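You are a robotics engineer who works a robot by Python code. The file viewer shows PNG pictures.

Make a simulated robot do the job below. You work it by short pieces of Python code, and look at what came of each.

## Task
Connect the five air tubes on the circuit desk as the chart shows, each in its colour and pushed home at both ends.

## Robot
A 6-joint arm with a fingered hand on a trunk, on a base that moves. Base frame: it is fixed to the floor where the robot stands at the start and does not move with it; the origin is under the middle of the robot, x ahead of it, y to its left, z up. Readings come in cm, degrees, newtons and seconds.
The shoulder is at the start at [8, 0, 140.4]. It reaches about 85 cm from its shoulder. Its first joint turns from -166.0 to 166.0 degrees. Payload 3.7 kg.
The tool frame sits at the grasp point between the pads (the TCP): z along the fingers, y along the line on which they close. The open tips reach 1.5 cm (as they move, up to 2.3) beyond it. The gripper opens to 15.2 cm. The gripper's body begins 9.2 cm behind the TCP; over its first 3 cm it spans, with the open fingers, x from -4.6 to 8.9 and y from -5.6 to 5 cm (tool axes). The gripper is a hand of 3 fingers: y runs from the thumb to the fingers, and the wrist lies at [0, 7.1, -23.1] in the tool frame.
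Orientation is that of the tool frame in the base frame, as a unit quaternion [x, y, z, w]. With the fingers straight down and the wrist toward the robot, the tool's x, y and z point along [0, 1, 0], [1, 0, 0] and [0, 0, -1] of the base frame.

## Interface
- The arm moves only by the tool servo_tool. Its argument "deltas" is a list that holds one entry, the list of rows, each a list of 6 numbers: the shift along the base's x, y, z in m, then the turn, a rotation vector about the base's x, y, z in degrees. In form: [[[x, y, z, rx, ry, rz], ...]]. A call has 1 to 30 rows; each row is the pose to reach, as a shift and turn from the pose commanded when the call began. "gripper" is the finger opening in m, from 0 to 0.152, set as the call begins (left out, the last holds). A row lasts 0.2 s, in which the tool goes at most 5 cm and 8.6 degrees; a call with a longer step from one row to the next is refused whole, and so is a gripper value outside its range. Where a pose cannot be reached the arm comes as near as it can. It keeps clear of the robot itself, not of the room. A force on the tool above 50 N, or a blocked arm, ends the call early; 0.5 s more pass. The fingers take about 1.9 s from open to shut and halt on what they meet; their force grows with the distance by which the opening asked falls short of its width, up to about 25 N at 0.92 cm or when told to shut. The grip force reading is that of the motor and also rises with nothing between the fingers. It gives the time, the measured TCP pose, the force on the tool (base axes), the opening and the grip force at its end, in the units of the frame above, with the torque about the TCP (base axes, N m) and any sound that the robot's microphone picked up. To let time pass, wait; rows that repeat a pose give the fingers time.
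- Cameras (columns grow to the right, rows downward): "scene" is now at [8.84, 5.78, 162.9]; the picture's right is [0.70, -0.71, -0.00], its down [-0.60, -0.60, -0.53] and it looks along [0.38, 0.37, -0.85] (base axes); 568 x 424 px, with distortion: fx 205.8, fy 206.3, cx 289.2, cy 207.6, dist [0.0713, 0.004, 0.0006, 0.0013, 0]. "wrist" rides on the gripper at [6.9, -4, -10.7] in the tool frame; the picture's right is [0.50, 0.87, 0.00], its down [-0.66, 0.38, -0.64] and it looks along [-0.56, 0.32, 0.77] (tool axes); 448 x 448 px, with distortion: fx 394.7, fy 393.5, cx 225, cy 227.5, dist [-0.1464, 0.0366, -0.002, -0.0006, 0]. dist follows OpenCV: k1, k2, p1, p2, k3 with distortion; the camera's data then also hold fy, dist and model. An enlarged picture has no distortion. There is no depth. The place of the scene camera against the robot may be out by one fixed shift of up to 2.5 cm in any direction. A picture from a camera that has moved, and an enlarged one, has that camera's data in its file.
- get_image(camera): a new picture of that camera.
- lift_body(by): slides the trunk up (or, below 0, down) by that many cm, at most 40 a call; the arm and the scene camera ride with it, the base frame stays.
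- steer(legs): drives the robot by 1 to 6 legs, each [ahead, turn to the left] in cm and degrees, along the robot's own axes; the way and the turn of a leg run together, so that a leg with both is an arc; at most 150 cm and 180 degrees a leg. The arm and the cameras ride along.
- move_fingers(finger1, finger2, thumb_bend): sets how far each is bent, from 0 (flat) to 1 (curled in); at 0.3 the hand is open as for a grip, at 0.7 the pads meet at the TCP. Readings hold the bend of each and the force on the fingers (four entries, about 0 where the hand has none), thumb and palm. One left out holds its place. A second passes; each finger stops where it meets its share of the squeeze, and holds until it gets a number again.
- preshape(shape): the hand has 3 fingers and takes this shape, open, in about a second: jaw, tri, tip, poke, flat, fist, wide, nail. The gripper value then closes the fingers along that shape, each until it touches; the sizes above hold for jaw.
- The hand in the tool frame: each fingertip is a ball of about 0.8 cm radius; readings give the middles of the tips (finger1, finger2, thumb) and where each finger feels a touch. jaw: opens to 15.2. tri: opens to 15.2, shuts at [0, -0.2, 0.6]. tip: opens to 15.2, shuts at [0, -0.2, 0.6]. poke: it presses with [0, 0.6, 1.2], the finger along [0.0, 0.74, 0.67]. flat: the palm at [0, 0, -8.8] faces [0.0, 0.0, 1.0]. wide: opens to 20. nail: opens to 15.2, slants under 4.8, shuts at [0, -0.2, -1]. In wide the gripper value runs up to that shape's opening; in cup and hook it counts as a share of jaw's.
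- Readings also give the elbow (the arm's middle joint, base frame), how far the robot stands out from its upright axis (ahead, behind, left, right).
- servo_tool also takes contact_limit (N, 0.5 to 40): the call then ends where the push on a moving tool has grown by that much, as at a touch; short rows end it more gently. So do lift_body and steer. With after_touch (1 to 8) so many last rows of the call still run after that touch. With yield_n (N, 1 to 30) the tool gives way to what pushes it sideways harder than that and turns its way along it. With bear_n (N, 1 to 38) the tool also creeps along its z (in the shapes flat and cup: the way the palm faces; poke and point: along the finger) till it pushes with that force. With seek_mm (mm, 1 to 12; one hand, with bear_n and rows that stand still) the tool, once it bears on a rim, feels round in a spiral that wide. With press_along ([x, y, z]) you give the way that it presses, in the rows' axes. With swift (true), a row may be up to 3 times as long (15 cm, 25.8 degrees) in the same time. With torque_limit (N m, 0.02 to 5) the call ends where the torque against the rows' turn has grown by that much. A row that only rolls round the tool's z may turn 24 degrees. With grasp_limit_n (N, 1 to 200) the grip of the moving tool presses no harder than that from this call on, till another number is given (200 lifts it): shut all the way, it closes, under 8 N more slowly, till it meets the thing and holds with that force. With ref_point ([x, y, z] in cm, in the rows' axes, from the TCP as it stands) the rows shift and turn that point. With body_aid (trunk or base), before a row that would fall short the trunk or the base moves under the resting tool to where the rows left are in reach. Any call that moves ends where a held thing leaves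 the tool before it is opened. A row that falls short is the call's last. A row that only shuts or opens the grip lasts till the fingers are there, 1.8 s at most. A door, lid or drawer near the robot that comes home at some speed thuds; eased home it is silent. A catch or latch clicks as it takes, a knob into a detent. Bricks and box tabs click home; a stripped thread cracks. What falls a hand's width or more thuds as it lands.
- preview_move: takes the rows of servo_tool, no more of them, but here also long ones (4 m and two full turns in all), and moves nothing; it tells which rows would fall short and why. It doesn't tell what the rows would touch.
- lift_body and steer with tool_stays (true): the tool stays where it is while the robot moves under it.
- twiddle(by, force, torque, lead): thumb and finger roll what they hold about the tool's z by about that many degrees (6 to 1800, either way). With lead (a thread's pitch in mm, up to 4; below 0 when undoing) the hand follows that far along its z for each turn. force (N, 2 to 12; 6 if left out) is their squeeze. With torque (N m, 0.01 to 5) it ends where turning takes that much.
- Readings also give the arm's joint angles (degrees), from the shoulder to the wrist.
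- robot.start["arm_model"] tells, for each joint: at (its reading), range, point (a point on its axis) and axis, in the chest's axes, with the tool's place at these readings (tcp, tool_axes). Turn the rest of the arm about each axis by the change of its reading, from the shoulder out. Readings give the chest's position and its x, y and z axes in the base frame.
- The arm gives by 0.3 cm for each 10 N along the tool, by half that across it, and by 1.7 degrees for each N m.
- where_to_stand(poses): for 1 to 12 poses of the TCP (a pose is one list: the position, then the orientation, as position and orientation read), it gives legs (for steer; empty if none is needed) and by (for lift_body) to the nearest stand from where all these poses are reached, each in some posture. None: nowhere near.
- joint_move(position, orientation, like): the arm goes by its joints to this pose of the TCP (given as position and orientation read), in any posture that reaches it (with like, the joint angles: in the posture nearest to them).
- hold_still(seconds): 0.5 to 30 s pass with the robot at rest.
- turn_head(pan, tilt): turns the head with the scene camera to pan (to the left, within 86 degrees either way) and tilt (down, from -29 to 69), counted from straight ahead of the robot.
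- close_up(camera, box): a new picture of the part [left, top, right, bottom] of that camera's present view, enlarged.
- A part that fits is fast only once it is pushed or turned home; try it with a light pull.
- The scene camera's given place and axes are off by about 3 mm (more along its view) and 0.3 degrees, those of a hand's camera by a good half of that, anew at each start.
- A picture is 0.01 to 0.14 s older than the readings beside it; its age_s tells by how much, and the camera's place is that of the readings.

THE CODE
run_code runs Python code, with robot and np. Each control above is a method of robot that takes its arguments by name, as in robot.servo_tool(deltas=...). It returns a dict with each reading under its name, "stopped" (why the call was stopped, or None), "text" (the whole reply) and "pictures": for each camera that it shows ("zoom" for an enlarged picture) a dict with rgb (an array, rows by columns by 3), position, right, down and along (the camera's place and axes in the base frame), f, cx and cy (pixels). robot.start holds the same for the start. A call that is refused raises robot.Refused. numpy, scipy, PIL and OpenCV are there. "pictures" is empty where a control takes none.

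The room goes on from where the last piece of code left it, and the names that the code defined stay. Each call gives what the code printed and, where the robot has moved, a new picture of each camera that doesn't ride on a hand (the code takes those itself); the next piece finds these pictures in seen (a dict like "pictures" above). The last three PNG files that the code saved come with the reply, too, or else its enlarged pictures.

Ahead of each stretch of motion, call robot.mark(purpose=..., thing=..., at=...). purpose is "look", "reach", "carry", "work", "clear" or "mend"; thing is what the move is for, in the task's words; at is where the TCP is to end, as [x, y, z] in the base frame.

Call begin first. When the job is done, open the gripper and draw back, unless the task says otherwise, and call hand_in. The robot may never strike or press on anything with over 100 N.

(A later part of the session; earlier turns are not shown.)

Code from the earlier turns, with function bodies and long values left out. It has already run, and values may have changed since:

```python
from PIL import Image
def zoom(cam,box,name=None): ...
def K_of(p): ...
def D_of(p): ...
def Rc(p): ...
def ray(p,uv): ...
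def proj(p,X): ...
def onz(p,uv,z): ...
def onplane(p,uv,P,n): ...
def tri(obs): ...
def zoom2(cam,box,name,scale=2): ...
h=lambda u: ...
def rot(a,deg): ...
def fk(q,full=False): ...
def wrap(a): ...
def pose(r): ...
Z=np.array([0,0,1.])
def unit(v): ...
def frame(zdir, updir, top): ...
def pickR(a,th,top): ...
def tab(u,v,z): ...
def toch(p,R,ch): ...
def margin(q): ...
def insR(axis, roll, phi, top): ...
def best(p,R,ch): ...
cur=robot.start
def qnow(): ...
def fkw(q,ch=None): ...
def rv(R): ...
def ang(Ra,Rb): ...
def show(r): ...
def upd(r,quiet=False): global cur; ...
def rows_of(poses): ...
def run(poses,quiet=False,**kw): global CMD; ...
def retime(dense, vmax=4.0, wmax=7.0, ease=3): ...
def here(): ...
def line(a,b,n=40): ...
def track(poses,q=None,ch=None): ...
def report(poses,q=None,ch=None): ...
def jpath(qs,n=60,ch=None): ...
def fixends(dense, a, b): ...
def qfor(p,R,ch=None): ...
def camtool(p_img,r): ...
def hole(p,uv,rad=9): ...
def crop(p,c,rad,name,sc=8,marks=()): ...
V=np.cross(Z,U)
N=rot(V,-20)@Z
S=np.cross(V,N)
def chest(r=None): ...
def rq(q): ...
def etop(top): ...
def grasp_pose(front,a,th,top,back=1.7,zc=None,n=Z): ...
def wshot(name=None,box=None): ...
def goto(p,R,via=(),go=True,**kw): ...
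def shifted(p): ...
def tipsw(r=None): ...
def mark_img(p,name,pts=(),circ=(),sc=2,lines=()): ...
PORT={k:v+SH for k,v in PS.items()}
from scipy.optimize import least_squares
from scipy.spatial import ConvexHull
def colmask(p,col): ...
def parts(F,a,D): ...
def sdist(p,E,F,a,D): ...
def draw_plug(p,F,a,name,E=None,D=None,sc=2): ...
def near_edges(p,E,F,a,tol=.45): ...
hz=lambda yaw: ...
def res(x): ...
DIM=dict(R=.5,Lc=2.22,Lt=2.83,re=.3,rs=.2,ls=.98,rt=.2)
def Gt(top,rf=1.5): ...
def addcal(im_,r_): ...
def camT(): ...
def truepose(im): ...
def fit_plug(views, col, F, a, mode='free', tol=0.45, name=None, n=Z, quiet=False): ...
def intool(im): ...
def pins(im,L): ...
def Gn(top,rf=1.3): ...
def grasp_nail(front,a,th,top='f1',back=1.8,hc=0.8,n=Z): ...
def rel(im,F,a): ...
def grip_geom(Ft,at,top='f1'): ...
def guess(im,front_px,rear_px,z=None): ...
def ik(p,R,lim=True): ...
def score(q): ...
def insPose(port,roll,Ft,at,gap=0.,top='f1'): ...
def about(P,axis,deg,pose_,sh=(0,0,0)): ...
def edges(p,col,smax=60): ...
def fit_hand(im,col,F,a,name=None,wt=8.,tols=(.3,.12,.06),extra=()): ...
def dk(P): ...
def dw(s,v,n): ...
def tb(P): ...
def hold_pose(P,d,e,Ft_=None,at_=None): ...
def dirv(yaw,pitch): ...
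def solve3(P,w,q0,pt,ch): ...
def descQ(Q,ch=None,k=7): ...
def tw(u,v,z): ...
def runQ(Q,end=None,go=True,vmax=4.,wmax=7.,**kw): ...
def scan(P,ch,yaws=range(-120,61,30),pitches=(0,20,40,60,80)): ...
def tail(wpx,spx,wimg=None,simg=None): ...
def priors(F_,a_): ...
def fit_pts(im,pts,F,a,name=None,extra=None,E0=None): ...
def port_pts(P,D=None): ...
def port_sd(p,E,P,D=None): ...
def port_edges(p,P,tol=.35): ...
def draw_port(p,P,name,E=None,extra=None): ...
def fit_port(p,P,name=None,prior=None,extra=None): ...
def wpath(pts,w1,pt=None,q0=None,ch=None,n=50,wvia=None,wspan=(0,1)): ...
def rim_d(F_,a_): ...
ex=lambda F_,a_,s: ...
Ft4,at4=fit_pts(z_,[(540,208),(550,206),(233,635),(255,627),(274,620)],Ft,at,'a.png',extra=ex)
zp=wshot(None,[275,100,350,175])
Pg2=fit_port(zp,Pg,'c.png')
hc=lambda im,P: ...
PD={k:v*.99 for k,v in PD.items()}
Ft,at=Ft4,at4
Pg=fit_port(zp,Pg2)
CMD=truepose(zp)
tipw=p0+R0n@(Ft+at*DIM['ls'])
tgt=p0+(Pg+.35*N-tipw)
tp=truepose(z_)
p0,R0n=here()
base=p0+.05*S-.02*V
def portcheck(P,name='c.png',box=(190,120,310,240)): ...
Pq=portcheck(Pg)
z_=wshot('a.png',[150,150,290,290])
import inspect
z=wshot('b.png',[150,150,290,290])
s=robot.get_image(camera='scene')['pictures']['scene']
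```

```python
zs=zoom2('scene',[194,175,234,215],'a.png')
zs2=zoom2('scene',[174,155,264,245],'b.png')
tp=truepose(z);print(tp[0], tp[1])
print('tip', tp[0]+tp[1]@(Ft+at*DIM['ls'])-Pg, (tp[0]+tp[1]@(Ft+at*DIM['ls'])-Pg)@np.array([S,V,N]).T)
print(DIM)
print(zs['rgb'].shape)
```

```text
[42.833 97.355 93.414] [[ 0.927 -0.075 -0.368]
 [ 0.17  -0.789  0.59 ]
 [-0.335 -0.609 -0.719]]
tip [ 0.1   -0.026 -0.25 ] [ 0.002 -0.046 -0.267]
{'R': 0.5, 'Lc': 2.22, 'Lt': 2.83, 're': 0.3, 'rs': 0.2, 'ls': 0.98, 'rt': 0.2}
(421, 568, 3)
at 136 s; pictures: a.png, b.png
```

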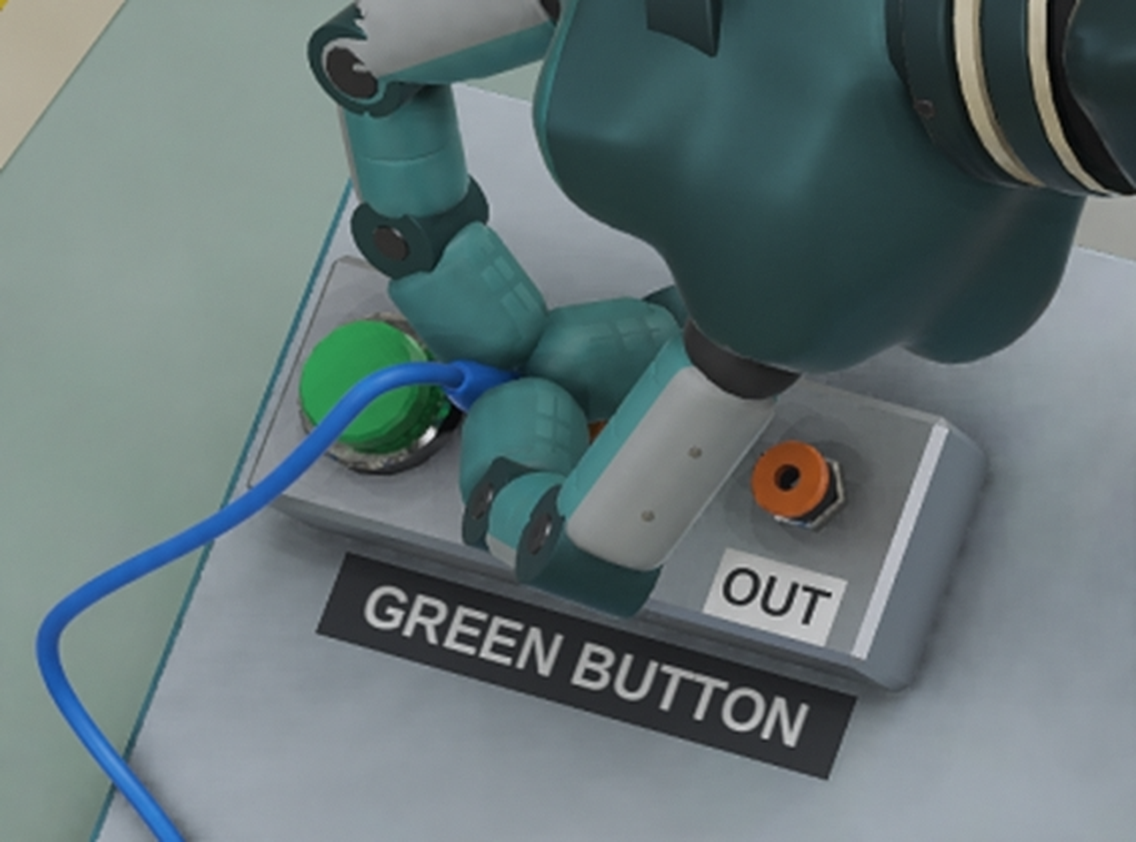

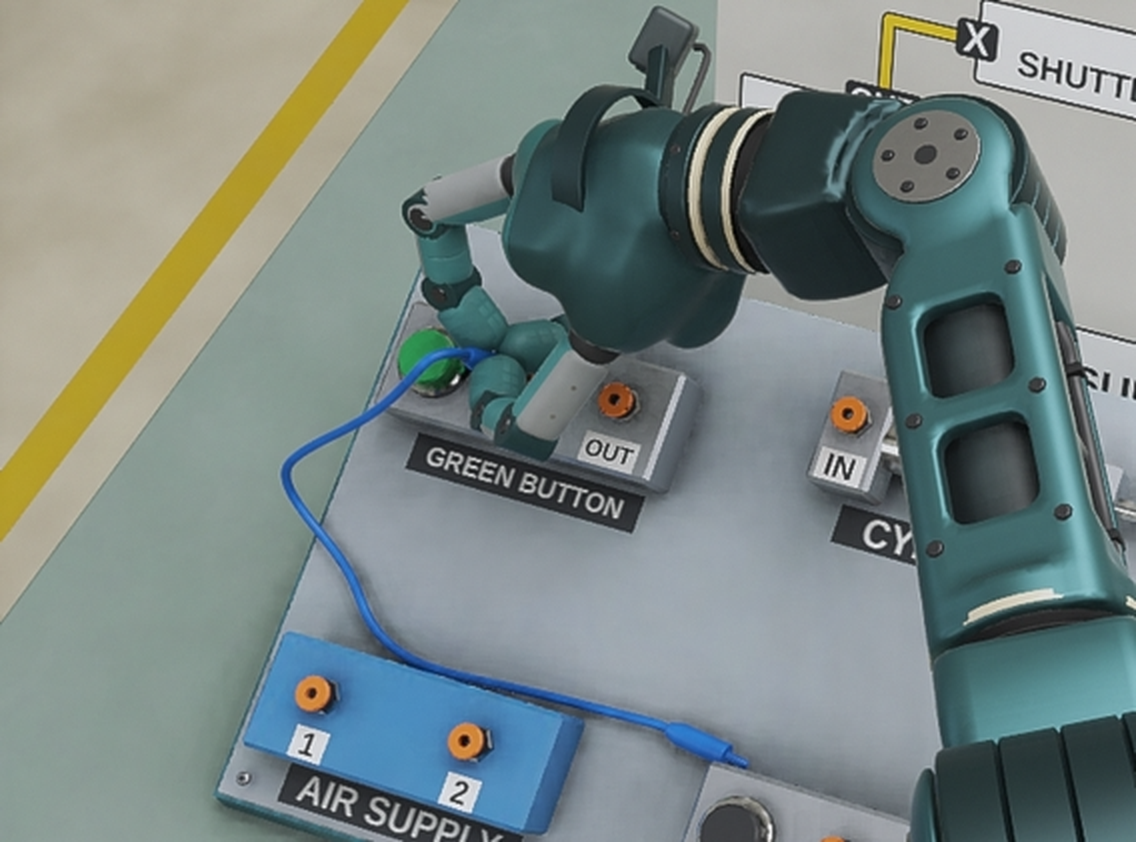

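```python
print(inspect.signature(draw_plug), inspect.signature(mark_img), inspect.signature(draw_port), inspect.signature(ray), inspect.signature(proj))
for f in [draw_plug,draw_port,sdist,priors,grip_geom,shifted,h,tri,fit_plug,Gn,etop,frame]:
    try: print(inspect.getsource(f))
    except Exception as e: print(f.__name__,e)
print(PORT.keys())
q=shifted(zs)
print(proj(q,PORT['gOUT']+.12*N)*2, proj(q,Pg)*2)
Fw=tp[0]+tp[1]@Ft; aw=tp[1]@at
print(proj(q,Fw-2.83*aw)*2, proj(q,Fw-2.22*aw)*2)
```

```text
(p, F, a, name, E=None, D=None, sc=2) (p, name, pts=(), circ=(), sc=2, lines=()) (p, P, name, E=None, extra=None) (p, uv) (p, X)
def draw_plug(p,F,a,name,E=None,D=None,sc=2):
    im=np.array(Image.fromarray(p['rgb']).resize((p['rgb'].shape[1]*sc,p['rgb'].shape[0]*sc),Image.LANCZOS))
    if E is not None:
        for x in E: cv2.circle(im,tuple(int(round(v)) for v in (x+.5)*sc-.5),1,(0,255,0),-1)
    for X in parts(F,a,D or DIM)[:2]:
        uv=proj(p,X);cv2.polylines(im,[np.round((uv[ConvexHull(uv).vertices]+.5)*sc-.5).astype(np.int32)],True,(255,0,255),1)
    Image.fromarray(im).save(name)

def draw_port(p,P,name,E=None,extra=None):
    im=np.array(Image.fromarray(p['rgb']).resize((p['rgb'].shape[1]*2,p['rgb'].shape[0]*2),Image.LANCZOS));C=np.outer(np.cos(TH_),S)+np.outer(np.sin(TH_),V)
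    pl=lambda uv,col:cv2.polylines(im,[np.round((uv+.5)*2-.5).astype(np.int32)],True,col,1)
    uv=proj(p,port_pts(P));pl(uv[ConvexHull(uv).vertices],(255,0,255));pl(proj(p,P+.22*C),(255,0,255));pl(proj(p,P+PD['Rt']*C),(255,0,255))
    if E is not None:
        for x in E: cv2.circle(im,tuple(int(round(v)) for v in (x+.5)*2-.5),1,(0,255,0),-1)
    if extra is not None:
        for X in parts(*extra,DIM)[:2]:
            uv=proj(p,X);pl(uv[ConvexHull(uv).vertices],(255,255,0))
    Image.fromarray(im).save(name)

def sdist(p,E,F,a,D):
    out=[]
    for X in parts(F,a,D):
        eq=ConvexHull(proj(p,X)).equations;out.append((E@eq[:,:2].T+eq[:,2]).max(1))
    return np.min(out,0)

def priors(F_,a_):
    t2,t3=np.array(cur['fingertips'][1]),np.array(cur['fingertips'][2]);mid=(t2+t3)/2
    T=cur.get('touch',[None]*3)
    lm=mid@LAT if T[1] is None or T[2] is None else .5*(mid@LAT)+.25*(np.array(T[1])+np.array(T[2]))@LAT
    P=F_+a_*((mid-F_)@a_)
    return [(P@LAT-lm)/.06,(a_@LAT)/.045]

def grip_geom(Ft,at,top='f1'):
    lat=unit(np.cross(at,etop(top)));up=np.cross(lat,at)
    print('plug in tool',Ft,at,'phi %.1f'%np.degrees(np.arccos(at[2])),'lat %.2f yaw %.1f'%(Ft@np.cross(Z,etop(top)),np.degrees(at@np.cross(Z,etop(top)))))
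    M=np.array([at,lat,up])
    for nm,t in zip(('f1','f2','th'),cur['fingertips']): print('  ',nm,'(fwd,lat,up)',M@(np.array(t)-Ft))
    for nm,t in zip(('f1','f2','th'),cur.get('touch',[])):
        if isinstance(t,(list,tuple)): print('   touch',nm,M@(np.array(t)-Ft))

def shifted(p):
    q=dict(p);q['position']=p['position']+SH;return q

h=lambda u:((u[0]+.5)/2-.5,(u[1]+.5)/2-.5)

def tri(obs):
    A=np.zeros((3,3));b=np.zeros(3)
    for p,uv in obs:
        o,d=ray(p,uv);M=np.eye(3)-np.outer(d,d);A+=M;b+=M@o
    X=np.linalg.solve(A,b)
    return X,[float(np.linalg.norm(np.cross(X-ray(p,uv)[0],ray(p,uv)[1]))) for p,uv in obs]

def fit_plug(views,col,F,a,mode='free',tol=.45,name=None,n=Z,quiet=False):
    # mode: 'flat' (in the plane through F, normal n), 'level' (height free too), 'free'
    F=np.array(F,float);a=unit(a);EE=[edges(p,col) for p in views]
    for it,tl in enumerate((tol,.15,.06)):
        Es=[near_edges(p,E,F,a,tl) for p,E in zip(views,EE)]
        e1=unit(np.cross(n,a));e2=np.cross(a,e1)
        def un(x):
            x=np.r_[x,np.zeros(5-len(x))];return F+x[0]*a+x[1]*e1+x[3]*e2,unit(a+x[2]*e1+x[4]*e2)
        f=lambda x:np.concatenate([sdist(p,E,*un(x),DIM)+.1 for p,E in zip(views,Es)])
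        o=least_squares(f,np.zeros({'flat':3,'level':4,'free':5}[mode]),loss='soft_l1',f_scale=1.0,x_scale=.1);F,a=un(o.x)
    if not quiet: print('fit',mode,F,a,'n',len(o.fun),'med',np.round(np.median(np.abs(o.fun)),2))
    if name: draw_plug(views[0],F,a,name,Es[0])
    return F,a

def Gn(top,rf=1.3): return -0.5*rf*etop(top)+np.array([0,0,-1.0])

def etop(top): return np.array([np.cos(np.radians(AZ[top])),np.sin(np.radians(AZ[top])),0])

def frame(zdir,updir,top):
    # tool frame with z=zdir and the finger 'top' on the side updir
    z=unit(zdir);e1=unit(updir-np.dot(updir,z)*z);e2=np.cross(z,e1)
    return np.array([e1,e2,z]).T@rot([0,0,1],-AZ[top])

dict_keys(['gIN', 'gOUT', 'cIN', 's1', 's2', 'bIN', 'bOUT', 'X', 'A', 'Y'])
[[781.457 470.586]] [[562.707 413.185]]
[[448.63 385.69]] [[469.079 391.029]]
at 136 s; pictures: none, as the robot has not moved
```

```python
zo=wshot(None,[330,235,400,305]); Po=fit_port(zo,Pg-4.5*V,'a.png',prior=.1)
zi=wshot(None,[235,135,305,205]); Pi=fit_port(zi,Pg,None,prior=.1)
print((Po-Pi)@np.array([S,V,N]).T)
zs=zoom2('scene',[204,184,228,204],'b.png')
q=shifted(zs); Ps=fit_port(q,Po,None,prior=.2)
q['position']=q['position']+(Po-Ps)
Ps=fit_port(q,Po,'b.png',prior=.05,extra=(Fw,aw))
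zr=wshot('c.png',[150,215,220,285])
```

```text
port [44.471 92.966 92.042] moved [-0.043  0.029 -0.012] n 540 rms 1.23 sd 0.019
port [43.771 97.25  92.212] moved [ 0.163 -0.096  0.158] n 242 rms 1.48 sd 0.066
[-0.224 -4.337 -0.099]
port [44.052 92.112 93.121] moved [-0.42  -0.854  1.079] n 170 rms 0.53 sd 0.331
port [44.465 92.956 92.057] moved [-0.007 -0.011  0.016] n 170 rms 0.53 sd 0.052
at 136 s; pictures: a.png, b.png, c.png
```

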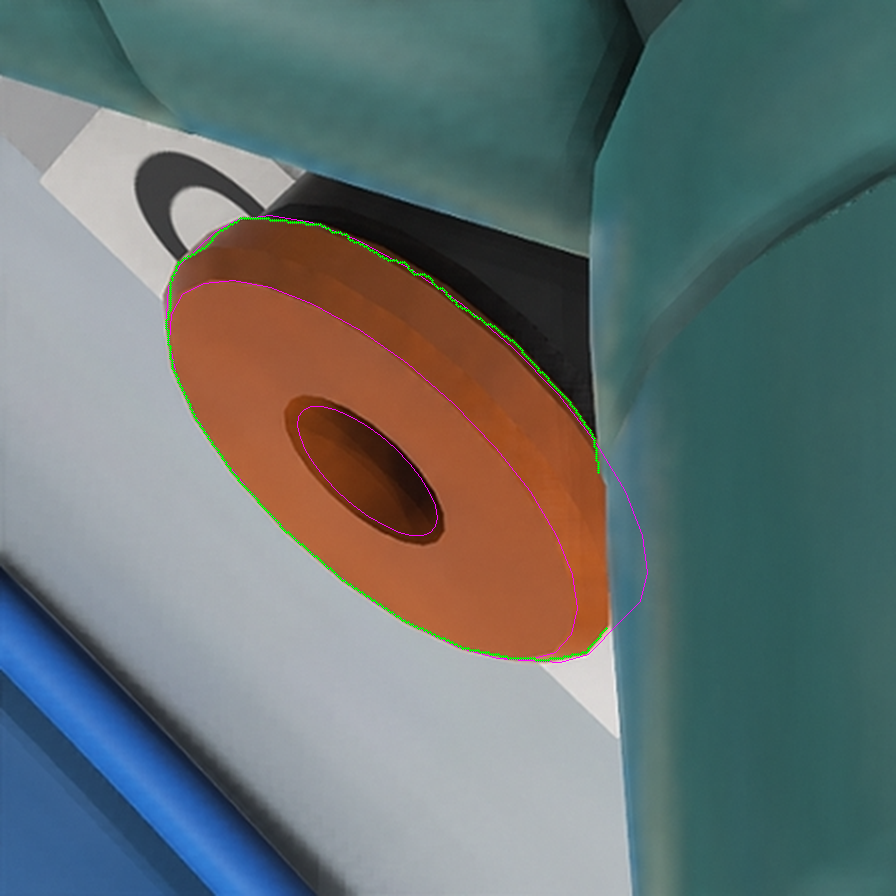

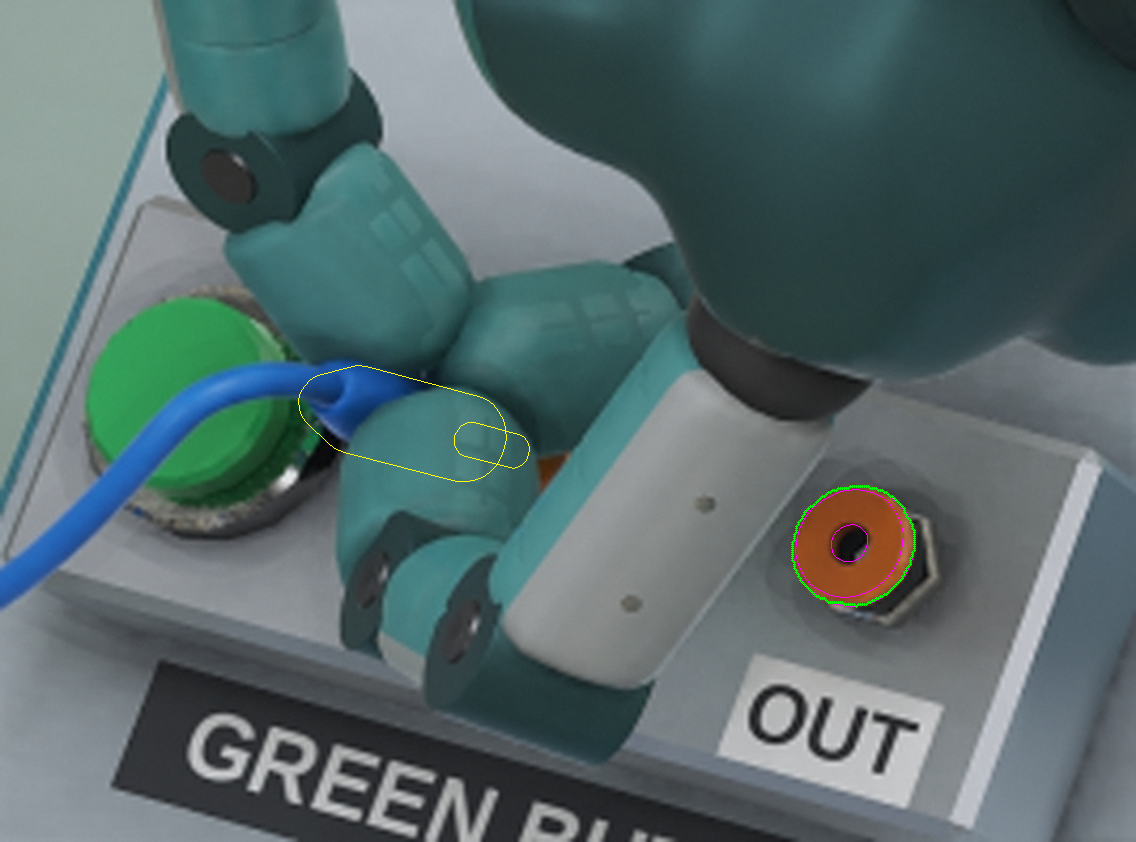

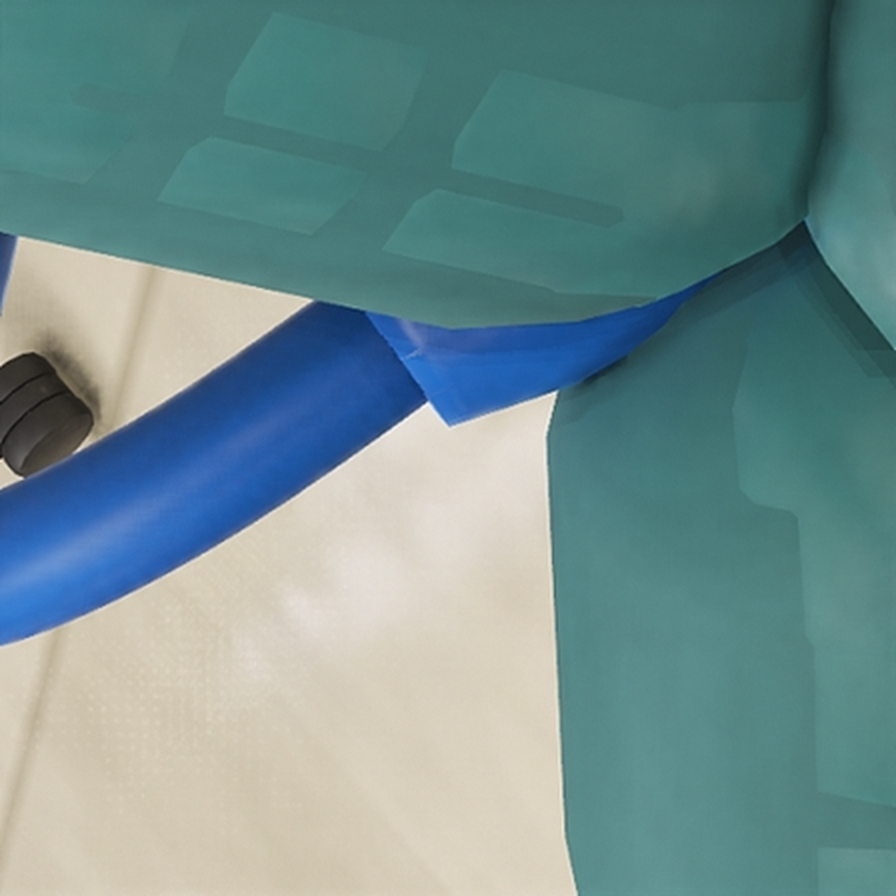

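```python
tp=truepose(zr)
Ew=np.array([h(u) for u in [(372,318),(400,357),(428,398),(448,424),(470,420),(500,411),(530,401),(555,393),(580,384)]])
Es=np.array([h(u) for u in [(360,364),(380,368),(400,373),(418,378),(320,417),(330,428),(339,437)]])
T=[np.array(t) for t in cur['touch'][1:]]
def jfit(wprior=1,ws=1):
    e1=unit(np.cross(Z,at));e2=np.cross(at,e1)
    un=lambda x:(Ft+x[0]*at+x[1]*e1+x[3]*e2,unit(at+x[2]*e1+x[4]*e2))
    def f(x):
        F_,a_=un(x);Fw,aw=tp[0]+tp[1]@F_,tp[1]@a_
        return np.r_[sdist(zr,Ew,Fw,aw,DIM)/1.0,ws*sdist(q,Es,Fw+x[5:8],aw,DIM)/1.5,x[5:8]/.05,wprior*np.array(priors(F_,a_))]
    o=least_squares(f,np.zeros(8),x_scale=.1);F_,a_=un(o.x);Fw,aw=tp[0]+tp[1]@F_,tp[1]@a_
    print(np.round(o.fun,1));print('F',F_,'a',a_,'tip rel port',(Fw+aw*.98-(Po+4.5*V))@np.array([S,V,N]).T,'axis',aw@np.array([S,V,N]).T,'sd',np.sqrt(np.diag(np.linalg.pinv(o.jac.T@o.jac)))[:5])
    return F_,a_,Fw,aw
F_,a_,Fw_,aw_=jfit()
draw_plug(zr,Fw_,aw_,'a.png',Ew);draw_plug(q,Fw_,aw_,'b.png',Es)
grip_geom(F_,a_)
jfit(1,0);jfit(.3,1);
```

```text
[-0.4 -0.3  0.4  0.1 -0.1  0.2  0.   0.  -0.5 -0.1 -1.2 -0.6 -0.2 -0.7 -0.7 -1.   0.7 -1.5 -0.9 -0.9  1.9]
F [0.594 0.52  0.353] a [0.72  0.514 0.466] tip rel port [-0.026 -0.146 -0.276] axis [ 0.115 -0.1   -0.988] sd [0.003 0.046 0.015 0.054 0.014]
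plug in tool [0.594 0.52  0.353] [0.72  0.514 0.466] phi 62.2 lat 0.15 yaw 4.9
   f1 (fwd,lat,up) [-0.994  0.186  1.334]
   f2 (fwd,lat,up) [-1.827  1.083  0.376]
   th (fwd,lat,up) [-1.895 -0.777  0.773]
   touch f2 [-1.62   0.508 -0.097]
   touch th [-1.617 -0.435  0.217]
[-0.4 -0.1  0.2  0.5 -0.4  0.1  0.1  0.2 -0.1  0.   0.   0.   0.  -0.  -0.  -0.   0.   0.   0.   0.   1.6]
F [0.537 0.522 0.437] a [0.728 0.504 0.465] tip rel port [-0.099 -0.083 -0.29 ] axis [ 0.126 -0.093 -0.988] sd [0.012 0.069 0.016 0.123 0.036]
[-0.6 -0.6  0.3  0.1 -0.1  0.2  0.   0.1 -0.4 -0.3 -1.3 -0.6 -0.2 -0.7 -0.8 -1.1  0.3 -1.4 -1.  -0.3  0.6]
F [0.6   0.517 0.346] a [0.717 0.515 0.47 ] tip rel port [-0.021 -0.145 -0.275] axis [ 0.111 -0.098 -0.989] sd [0.003 0.046 0.015 0.053 0.013]
at 136 s; pictures: a.png, b.png
```

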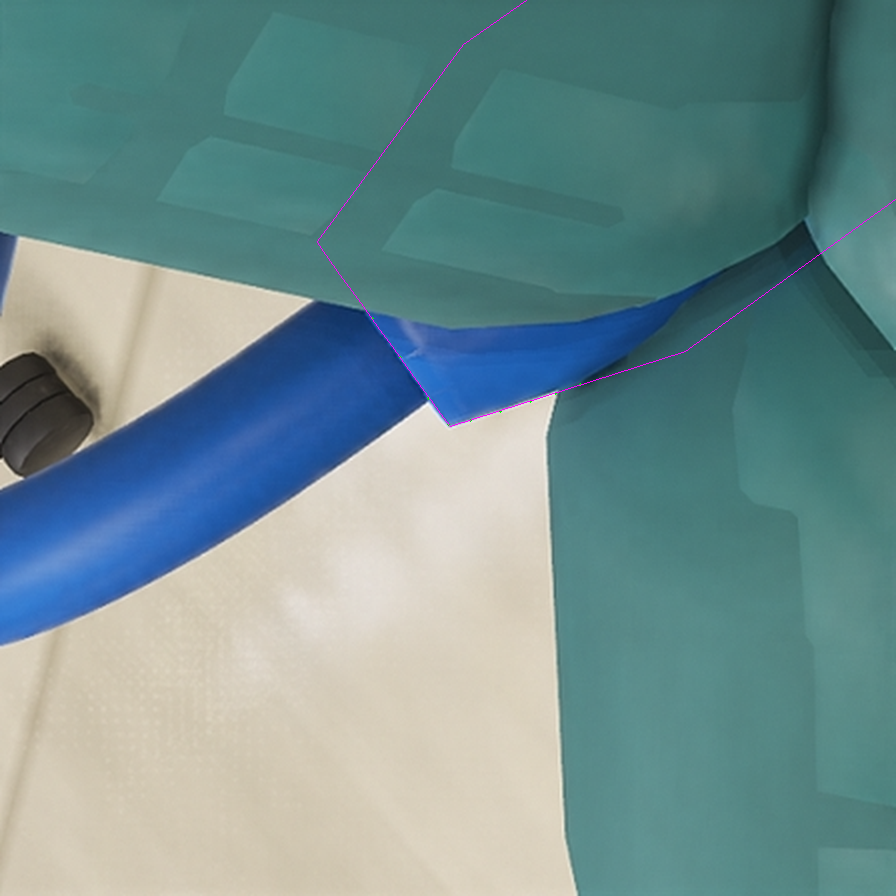

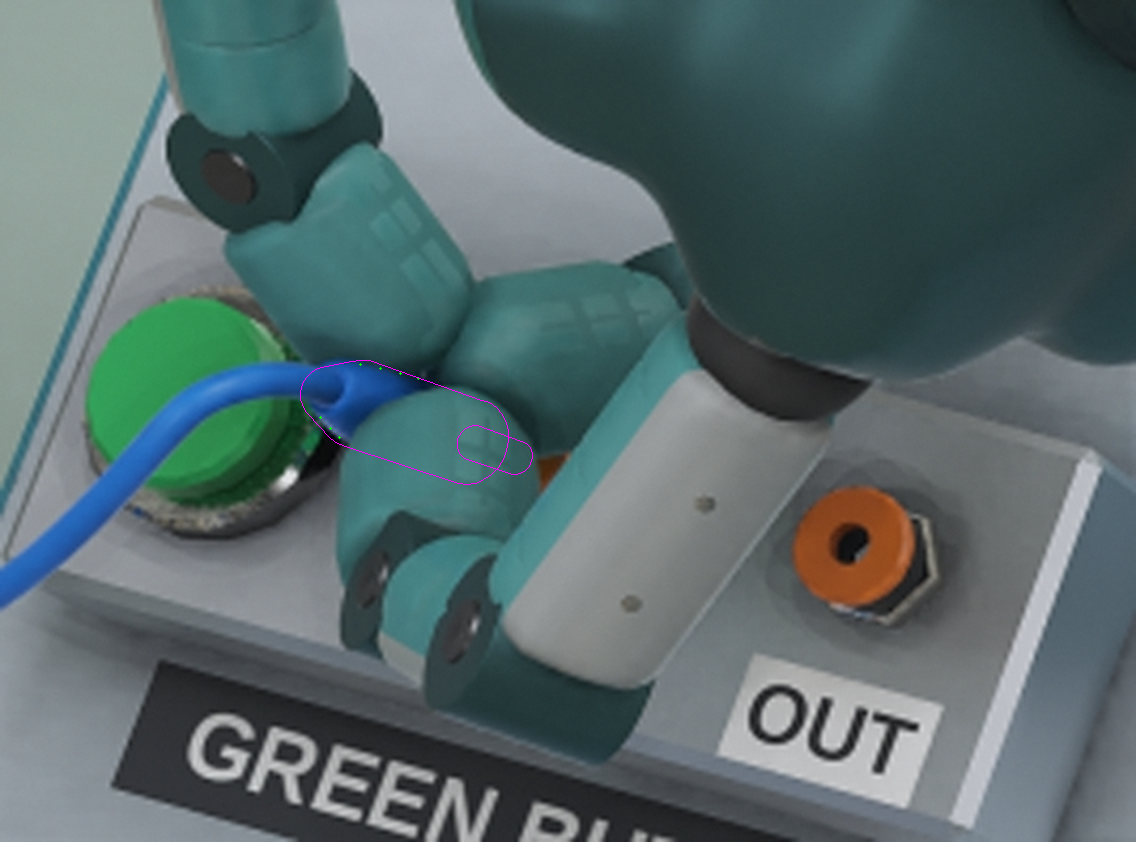

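```python
Pg=(Pg+Po+4.5*V)/2
Ft,at=F_,a_
def repivot(Ft,at,phi,back):
    lat_=unit(np.cross(at,etop('f1')));Pp=Ft-back*at
    d=phi-np.degrees(np.arccos(at[2]))
    a2=rot(lat_,d)@at
    if abs(np.degrees(np.arccos(a2[2]))-phi)>1.5: a2=rot(lat_,-d)@at
    return Pp+back*a2,a2
def align(R,a,d):
    w=R@a;ax=np.cross(w,d);s=np.linalg.norm(ax)
    return (rot(ax/s,np.degrees(np.arctan2(s,w@d))) if s>1e-9 else np.eye(3))@R
F2,a2=repivot(Ft,at,49,1.62);print(F2,a2)
CMD=tp
R2=align(tp[1],a2,-N);print('turn',ang(tp[1],R2))
tgt=(Pg+.5*N-R2@F2,R2)
print((tgt[0]-tp[0])@np.array([S,V,N]).T)
path=line(tp,tgt,7)[1:]
robot.mark(purpose='work',thing='blue tube plug into green button IN',at=[float(x) for x in Pg-R2@F2])
r=run(path+[path[-1]],contact_limit=4)
z=wshot('a.png',[150,130,310,290])
```

```text
[0.381 0.462 0.654] [0.589 0.478 0.652]
turn 4.4437469925055275
[ 0.389 -0.172 -0.166]
t 137.4 stop None p [43.15, 97.36, 93.72] F [-2.4, 0.1, 3.2] M [-0.01, 0.07, 0.0] gap 0.43 grip 14.0 q [-28.4, 31.9, 0.0, 64.4, 72.5, -62.0, 120.8]
   tips [[0.31, 0.2, -1.18], [-1.07, 0.54, -1.02], [-0.01, -1.04, -1.06]] ff [0.0, 11.8, 0.0, 0.0, 17.2, 0.0] bend [0.77, 0.73, 0.92] chest [7.19, 44.58, 134.73]
   >> touch: [-, [-0.96, 0.05, -0.53], [-0.19, -0.62, -0.47]]
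   >> joints allow a turn about the tool's z of: [30.0, -50.0]
at 137 s; pictures: scene, a.png
```

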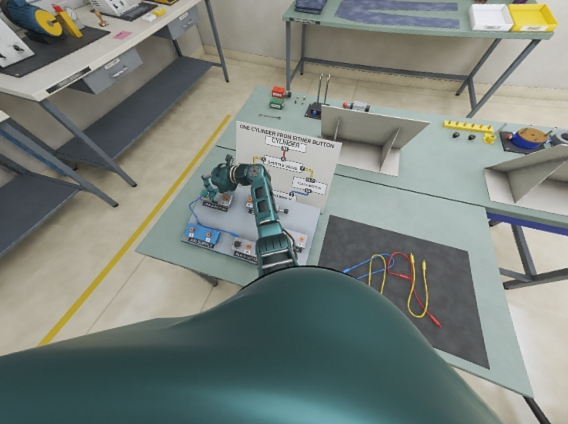

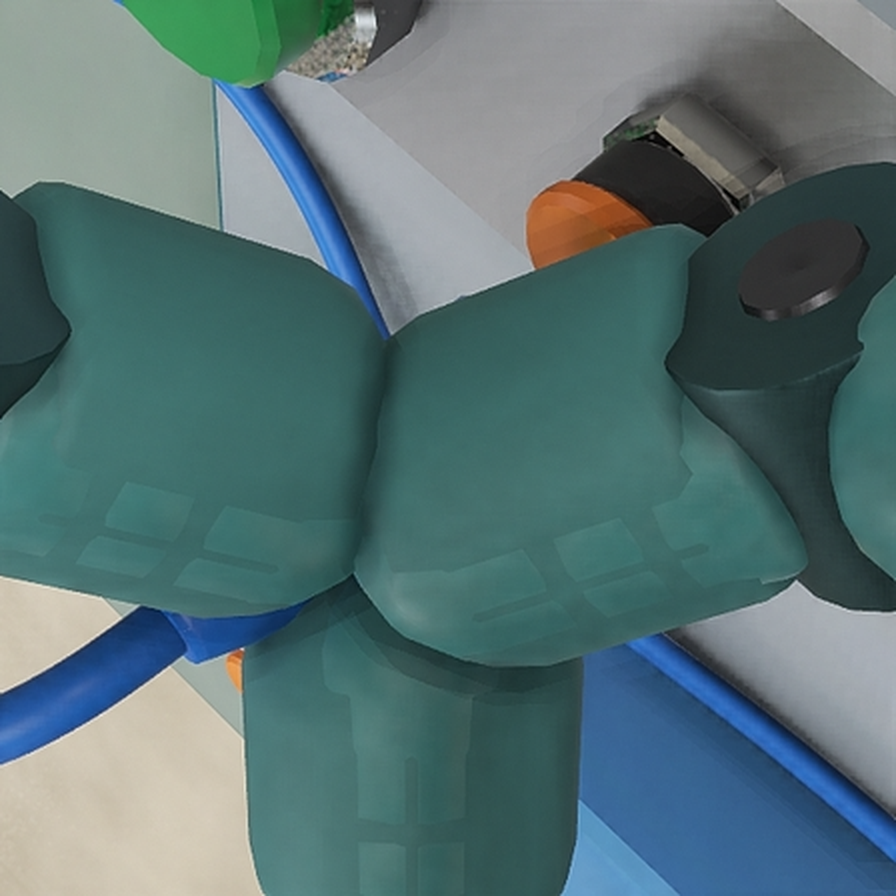

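```python
B=np.array([S,V,N]).T
zo=wshot(None,[325,235,405,315]); Po=fit_port(zo,Pg-4.5*V,'a.png',prior=.1)
zr=wshot('c.png',[150,215,220,285]);tp2=truepose(zr)
print('moved',(tp2[0]-tp[0])@B,'turn',ang(tp2[1],tp[1]),'vs cmd',(tp2[0]-tgt[0])@B,ang(tp2[1],tgt[1]))
print('F',np.array(cur['wrist_force'])@B)
print('tip rel port',(tp2[0]+tp2[1]@(Ft+.98*at)-Po-4.5*V)@B,'axis',(tp2[1]@at)@B)
zs=zoom2('scene',[204,184,228,204],'b.png')
q=shifted(zs); Ps=fit_port(q,Po,None,prior=.2);q['position']=q['position']+(Po-Ps)
Ps=fit_port(q,Po,'b.png',prior=.05,extra=(tp2[0]+tp2[1]@Ft,tp2[1]@at))
draw_plug(intool(zr),Ft,at,'c.png')
```

```text
port [44.474 93.12  92.024] moved [-0.019  0.168 -0.023] n 447 rms 0.94 sd 0.021
moved [ 0.378 -0.002 -0.007] turn 4.414521071324938 vs cmd [-0.011  0.17   0.158] 0.23680469129966797
F [-1.096  0.581  3.804]
tip rel port [ 0.426 -0.394 -0.225] axis [ 0.169 -0.153 -0.974]
port [44.    92.017 93.264] moved [-0.474 -1.103  1.239] n 171 rms 0.52 sd 0.348
port [44.467 93.109 92.04 ] moved [-0.007 -0.011  0.016] n 171 rms 0.51 sd 0.052
at 137 s; pictures: a.png, b.png, c.png
```

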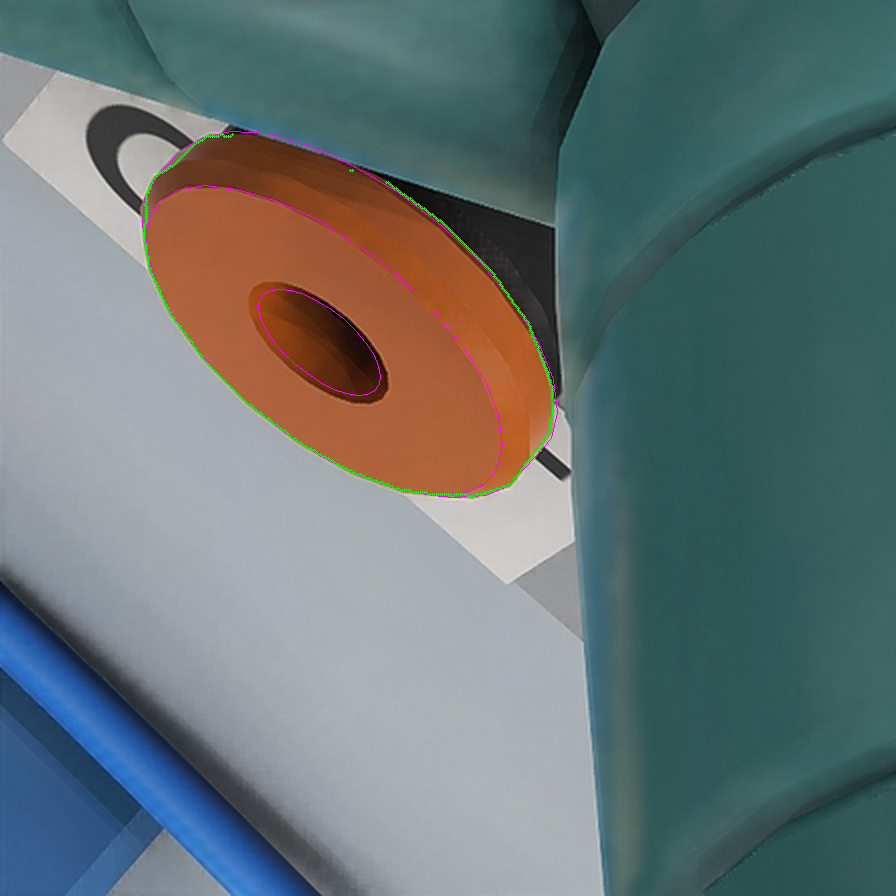

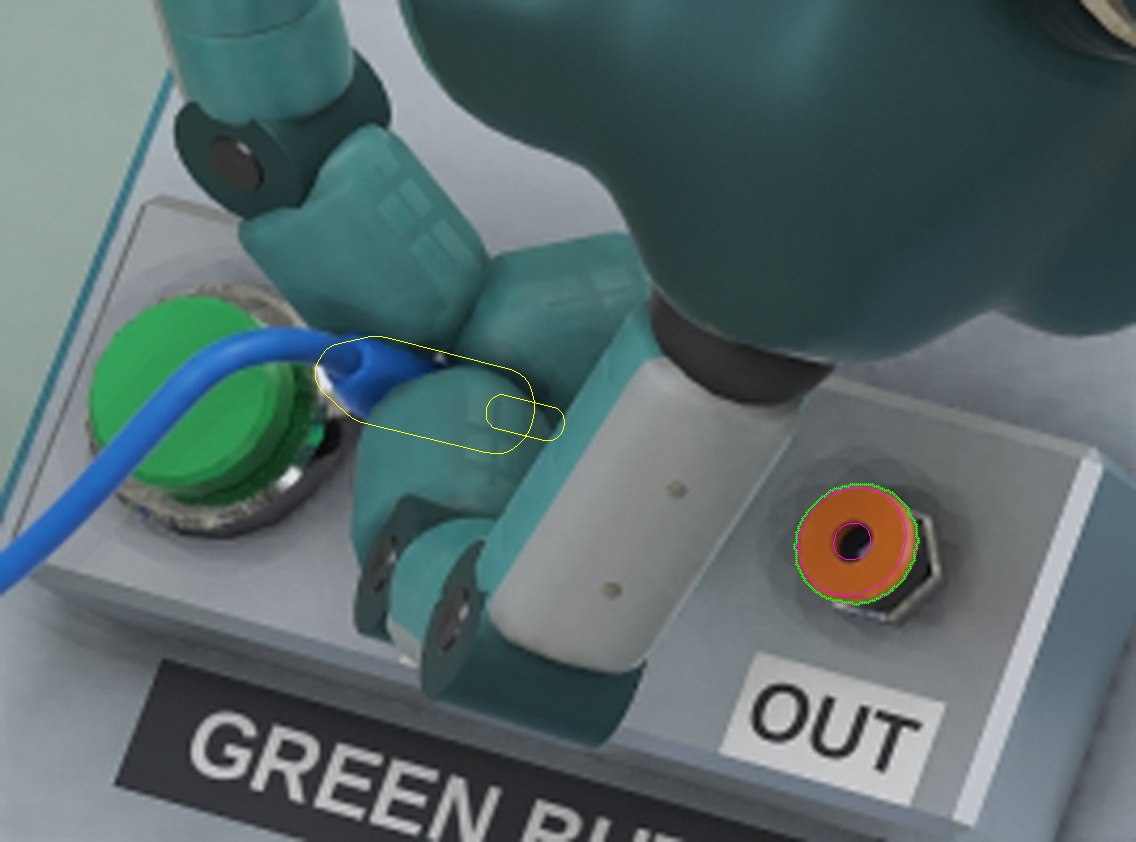

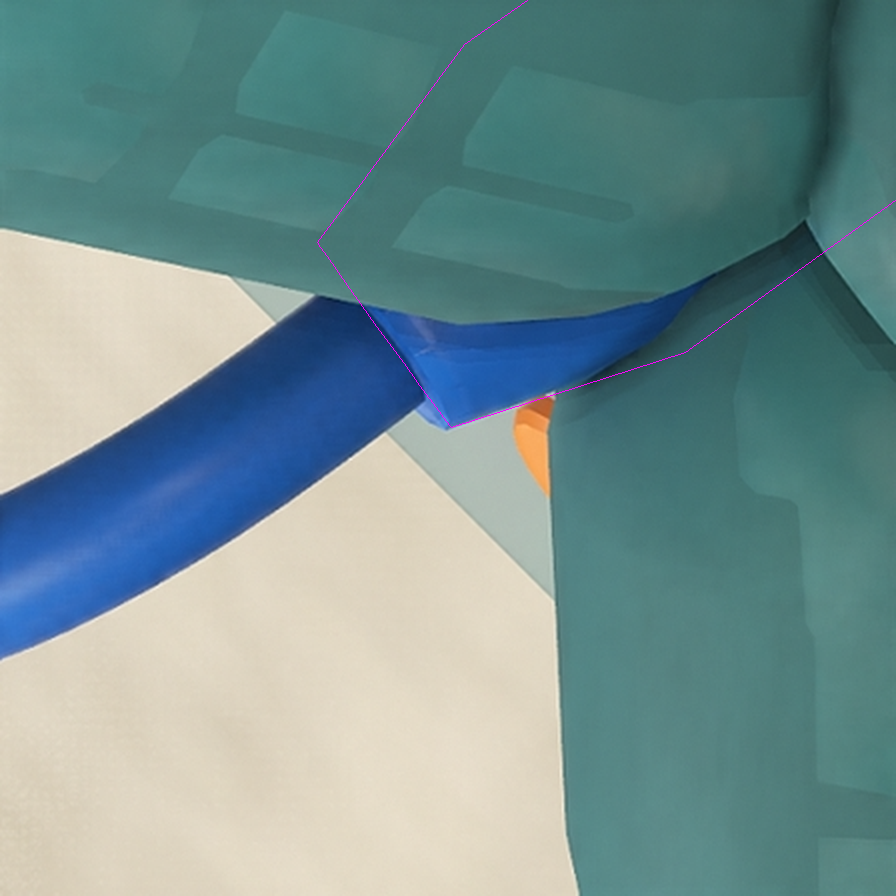

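```python
def circ_d(p,E,C,a,r):
    e1=unit(np.cross(a,[.3,.5,.8]));e2=np.cross(a,e1);t=np.linspace(0,2*np.pi,361)
    uv=proj(p,C+r*(np.outer(np.cos(t),e1)+np.outer(np.sin(t),e2)));eq=ConvexHull(uv).equations
    return (E@eq[:,:2].T+eq[:,2]).max(1)
tp=tp2
Ew=np.array([h(u) for u in [(420,410),(432,421),(450,428),(480,418),(520,404),(553,392)]])
Er=np.array([h(u) for u in [(372,310),(400,343),(426,381),(443,410)]])
Es=np.array([h(u) for u in [(370,337),(390,341),(410,347),(428,353),(335,392),(347,404),(360,415)]])
e1=unit(np.cross(Z,at));e2=np.cross(at,e1)
un=lambda x:(Ft+x[0]*at+x[1]*e1+x[3]*e2,unit(at+x[2]*e1+x[4]*e2))
def f(x):
    F_,a_=un(x);Fw,aw=tp[0]+tp[1]@F_,tp[1]@a_
    return np.r_[sdist(zr,Ew,Fw,aw,DIM),circ_d(zr,Er,Fw-2.83*aw,aw,.3),sdist(q,Es,Fw+x[5:8],aw,DIM)/1.5,x[5:8]/.05,.5*np.array(priors(F_,a_))]
x0=np.zeros(8);dd=(F2-Ft);x0[:5]=[dd@at,dd@e1,a2@e1,dd@e2,a2@e2]
o=least_squares(f,x0*.7,x_scale=.1);F_,a_=un(o.x);Fw,aw=tp[0]+tp[1]@F_,tp[1]@a_
print(np.round(o.fun,1));print('tip rel port',(Fw+aw*.98-(Po+4.5*V))@B,'axis',aw@B,'sd',np.sqrt(np.diag(np.linalg.pinv(o.jac.T@o.jac)))[:5])
grip_geom(F_,a_);draw_plug(zr,Fw,aw,'a.png',np.vstack([Ew,Er]));draw_plug(q,Fw,aw,'b.png',Es)
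print('pinch rel port',(Fw-1.7*aw-(Po+4.5*V))@B)
```

```text
[-2.6  5.5  2.5 -2.3 -1.  -0.1  0.9  0.4 -1.8 -1.8  0.5 -1.2 -1.1 -1.1 -0.6 -1.2 -1.5  0.8 -1.4 -0.8 -0.8  0.5]
tip rel port [ 0.32  -0.021 -0.27 ] axis [ 0.135 -0.046 -0.99 ] sd [0.009 0.041 0.01  0.058 0.018]
plug in tool [0.54  0.353 0.568] [0.696 0.452 0.558] phi 56.1 lat 0.04 yaw 2.5
   f1 (fwd,lat,up) [-1.205  0.118  1.291]
   f2 (fwd,lat,up) [-1.922  1.087  0.522]
   th (fwd,lat,up) [-1.921 -0.803  0.749]
   touch f2 [-1.793  0.571  0.064]
   touch th [-1.527 -0.396  0.262]
pinch rel port [-0.04   0.101  2.382]
at 137 s; pictures: a.png, b.png
```

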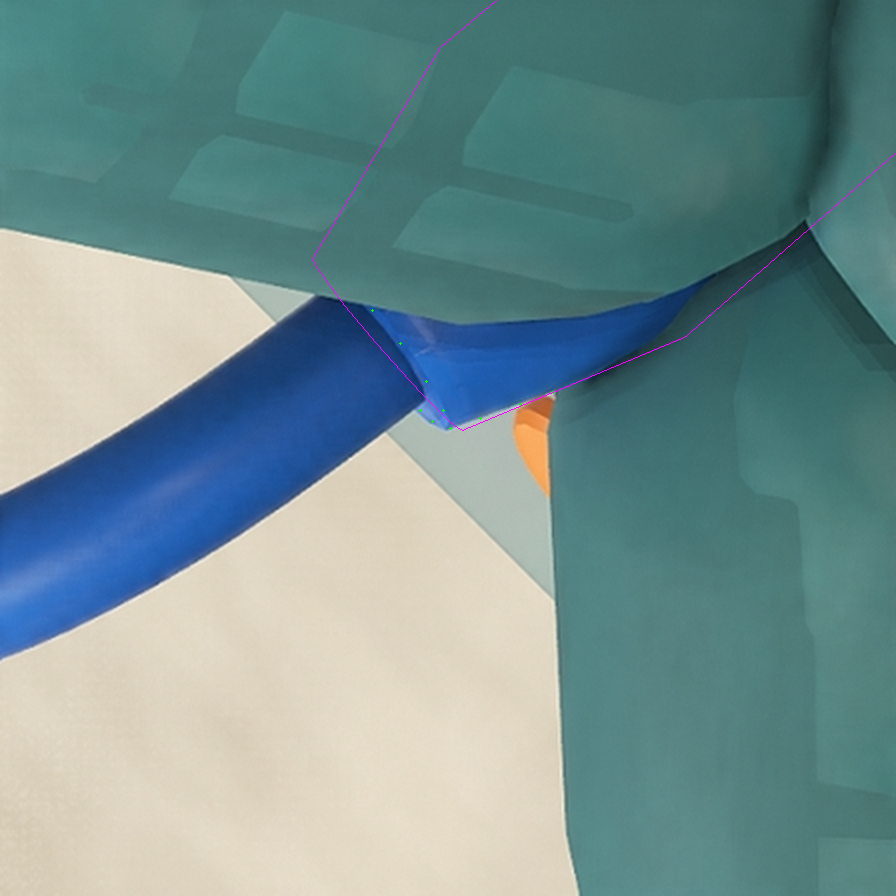

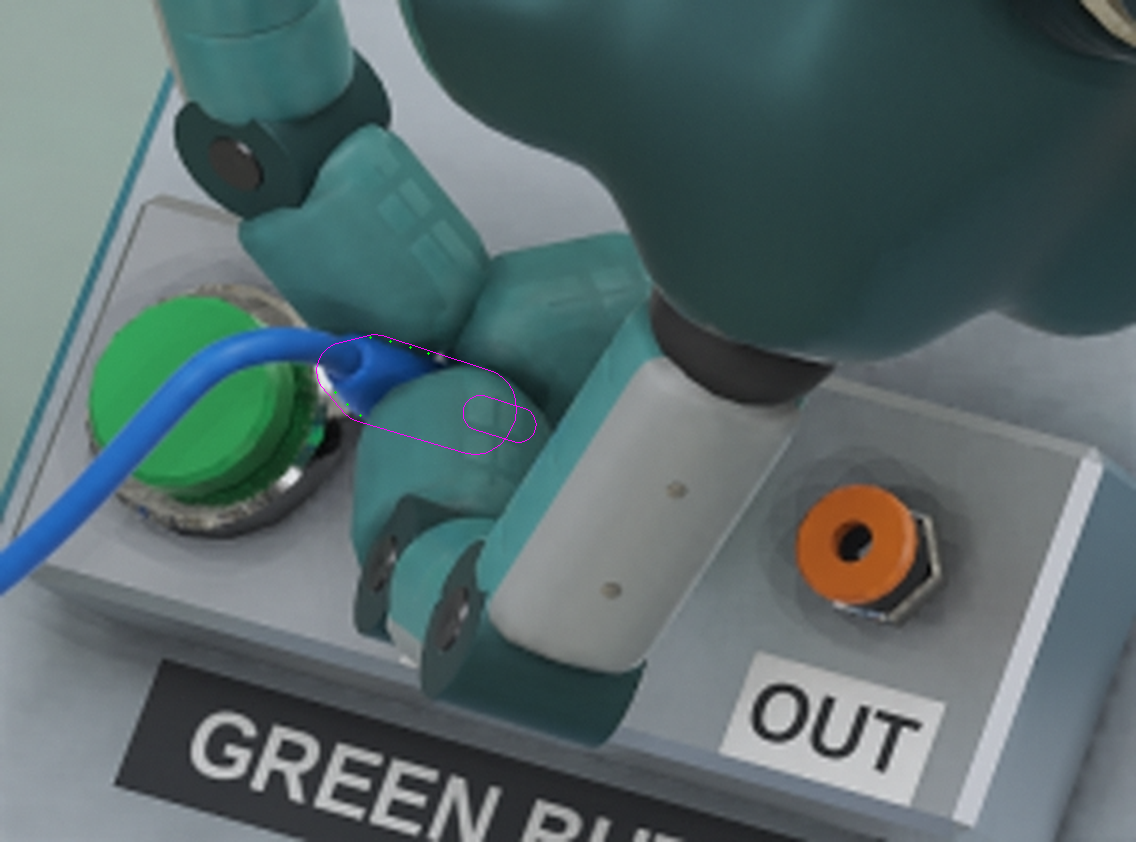

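```python
c0=here()
path=[(c0[0]-N*d-V*min(d,.3)/.3*.06,c0[1]) for d in np.arange(.08,.75,.08)]
r=run(path+[path[-1]],contact_limit=7)
print('F',np.array(cur['wrist_force'])@B)
zr=wshot('c.png',[150,130,310,290]);tp2=truepose(zr)
zo=wshot(None,[325,235,405,315]); Po2=fit_port(zo,Po,None,prior=.1)
print('moved',((tp2[0]-Po2)-(tp[0]-Po))@B)
zs=zoom2('scene',[204,184,228,204],'b.png')
```

```text
t 140.1 stop None p [43.58, 97.42, 92.94] F [1.2, -2.7, 2.4] M [0.03, 0.05, -0.01] gap 0.02 grip 2.6 q [-28.1, 32.6, 0.0, 61.9, 73.6, -61.7, 118.6]
   tips [[0.56, 0.25, -1.05], [-0.75, 0.45, -0.88], [0.02, -0.87, -0.88]] ff [0.0, 0.0, 0.0, 0.1, 0.0, 0.0] bend [0.75, 0.74, 0.89] chest [7.28, 44.55, 134.73]
   >> joints allow a turn about the tool's z of: [30.0, -50.0]
F [ 1.414 -2.886  2.039]
port [44.567 93.133 92.01 ] moved [ 0.094  0.013 -0.014] n 416 rms 1.03 sd 0.025
moved [ 0.183 -0.097 -0.768]
at 140 s; pictures: scene, c.png, b.png
```

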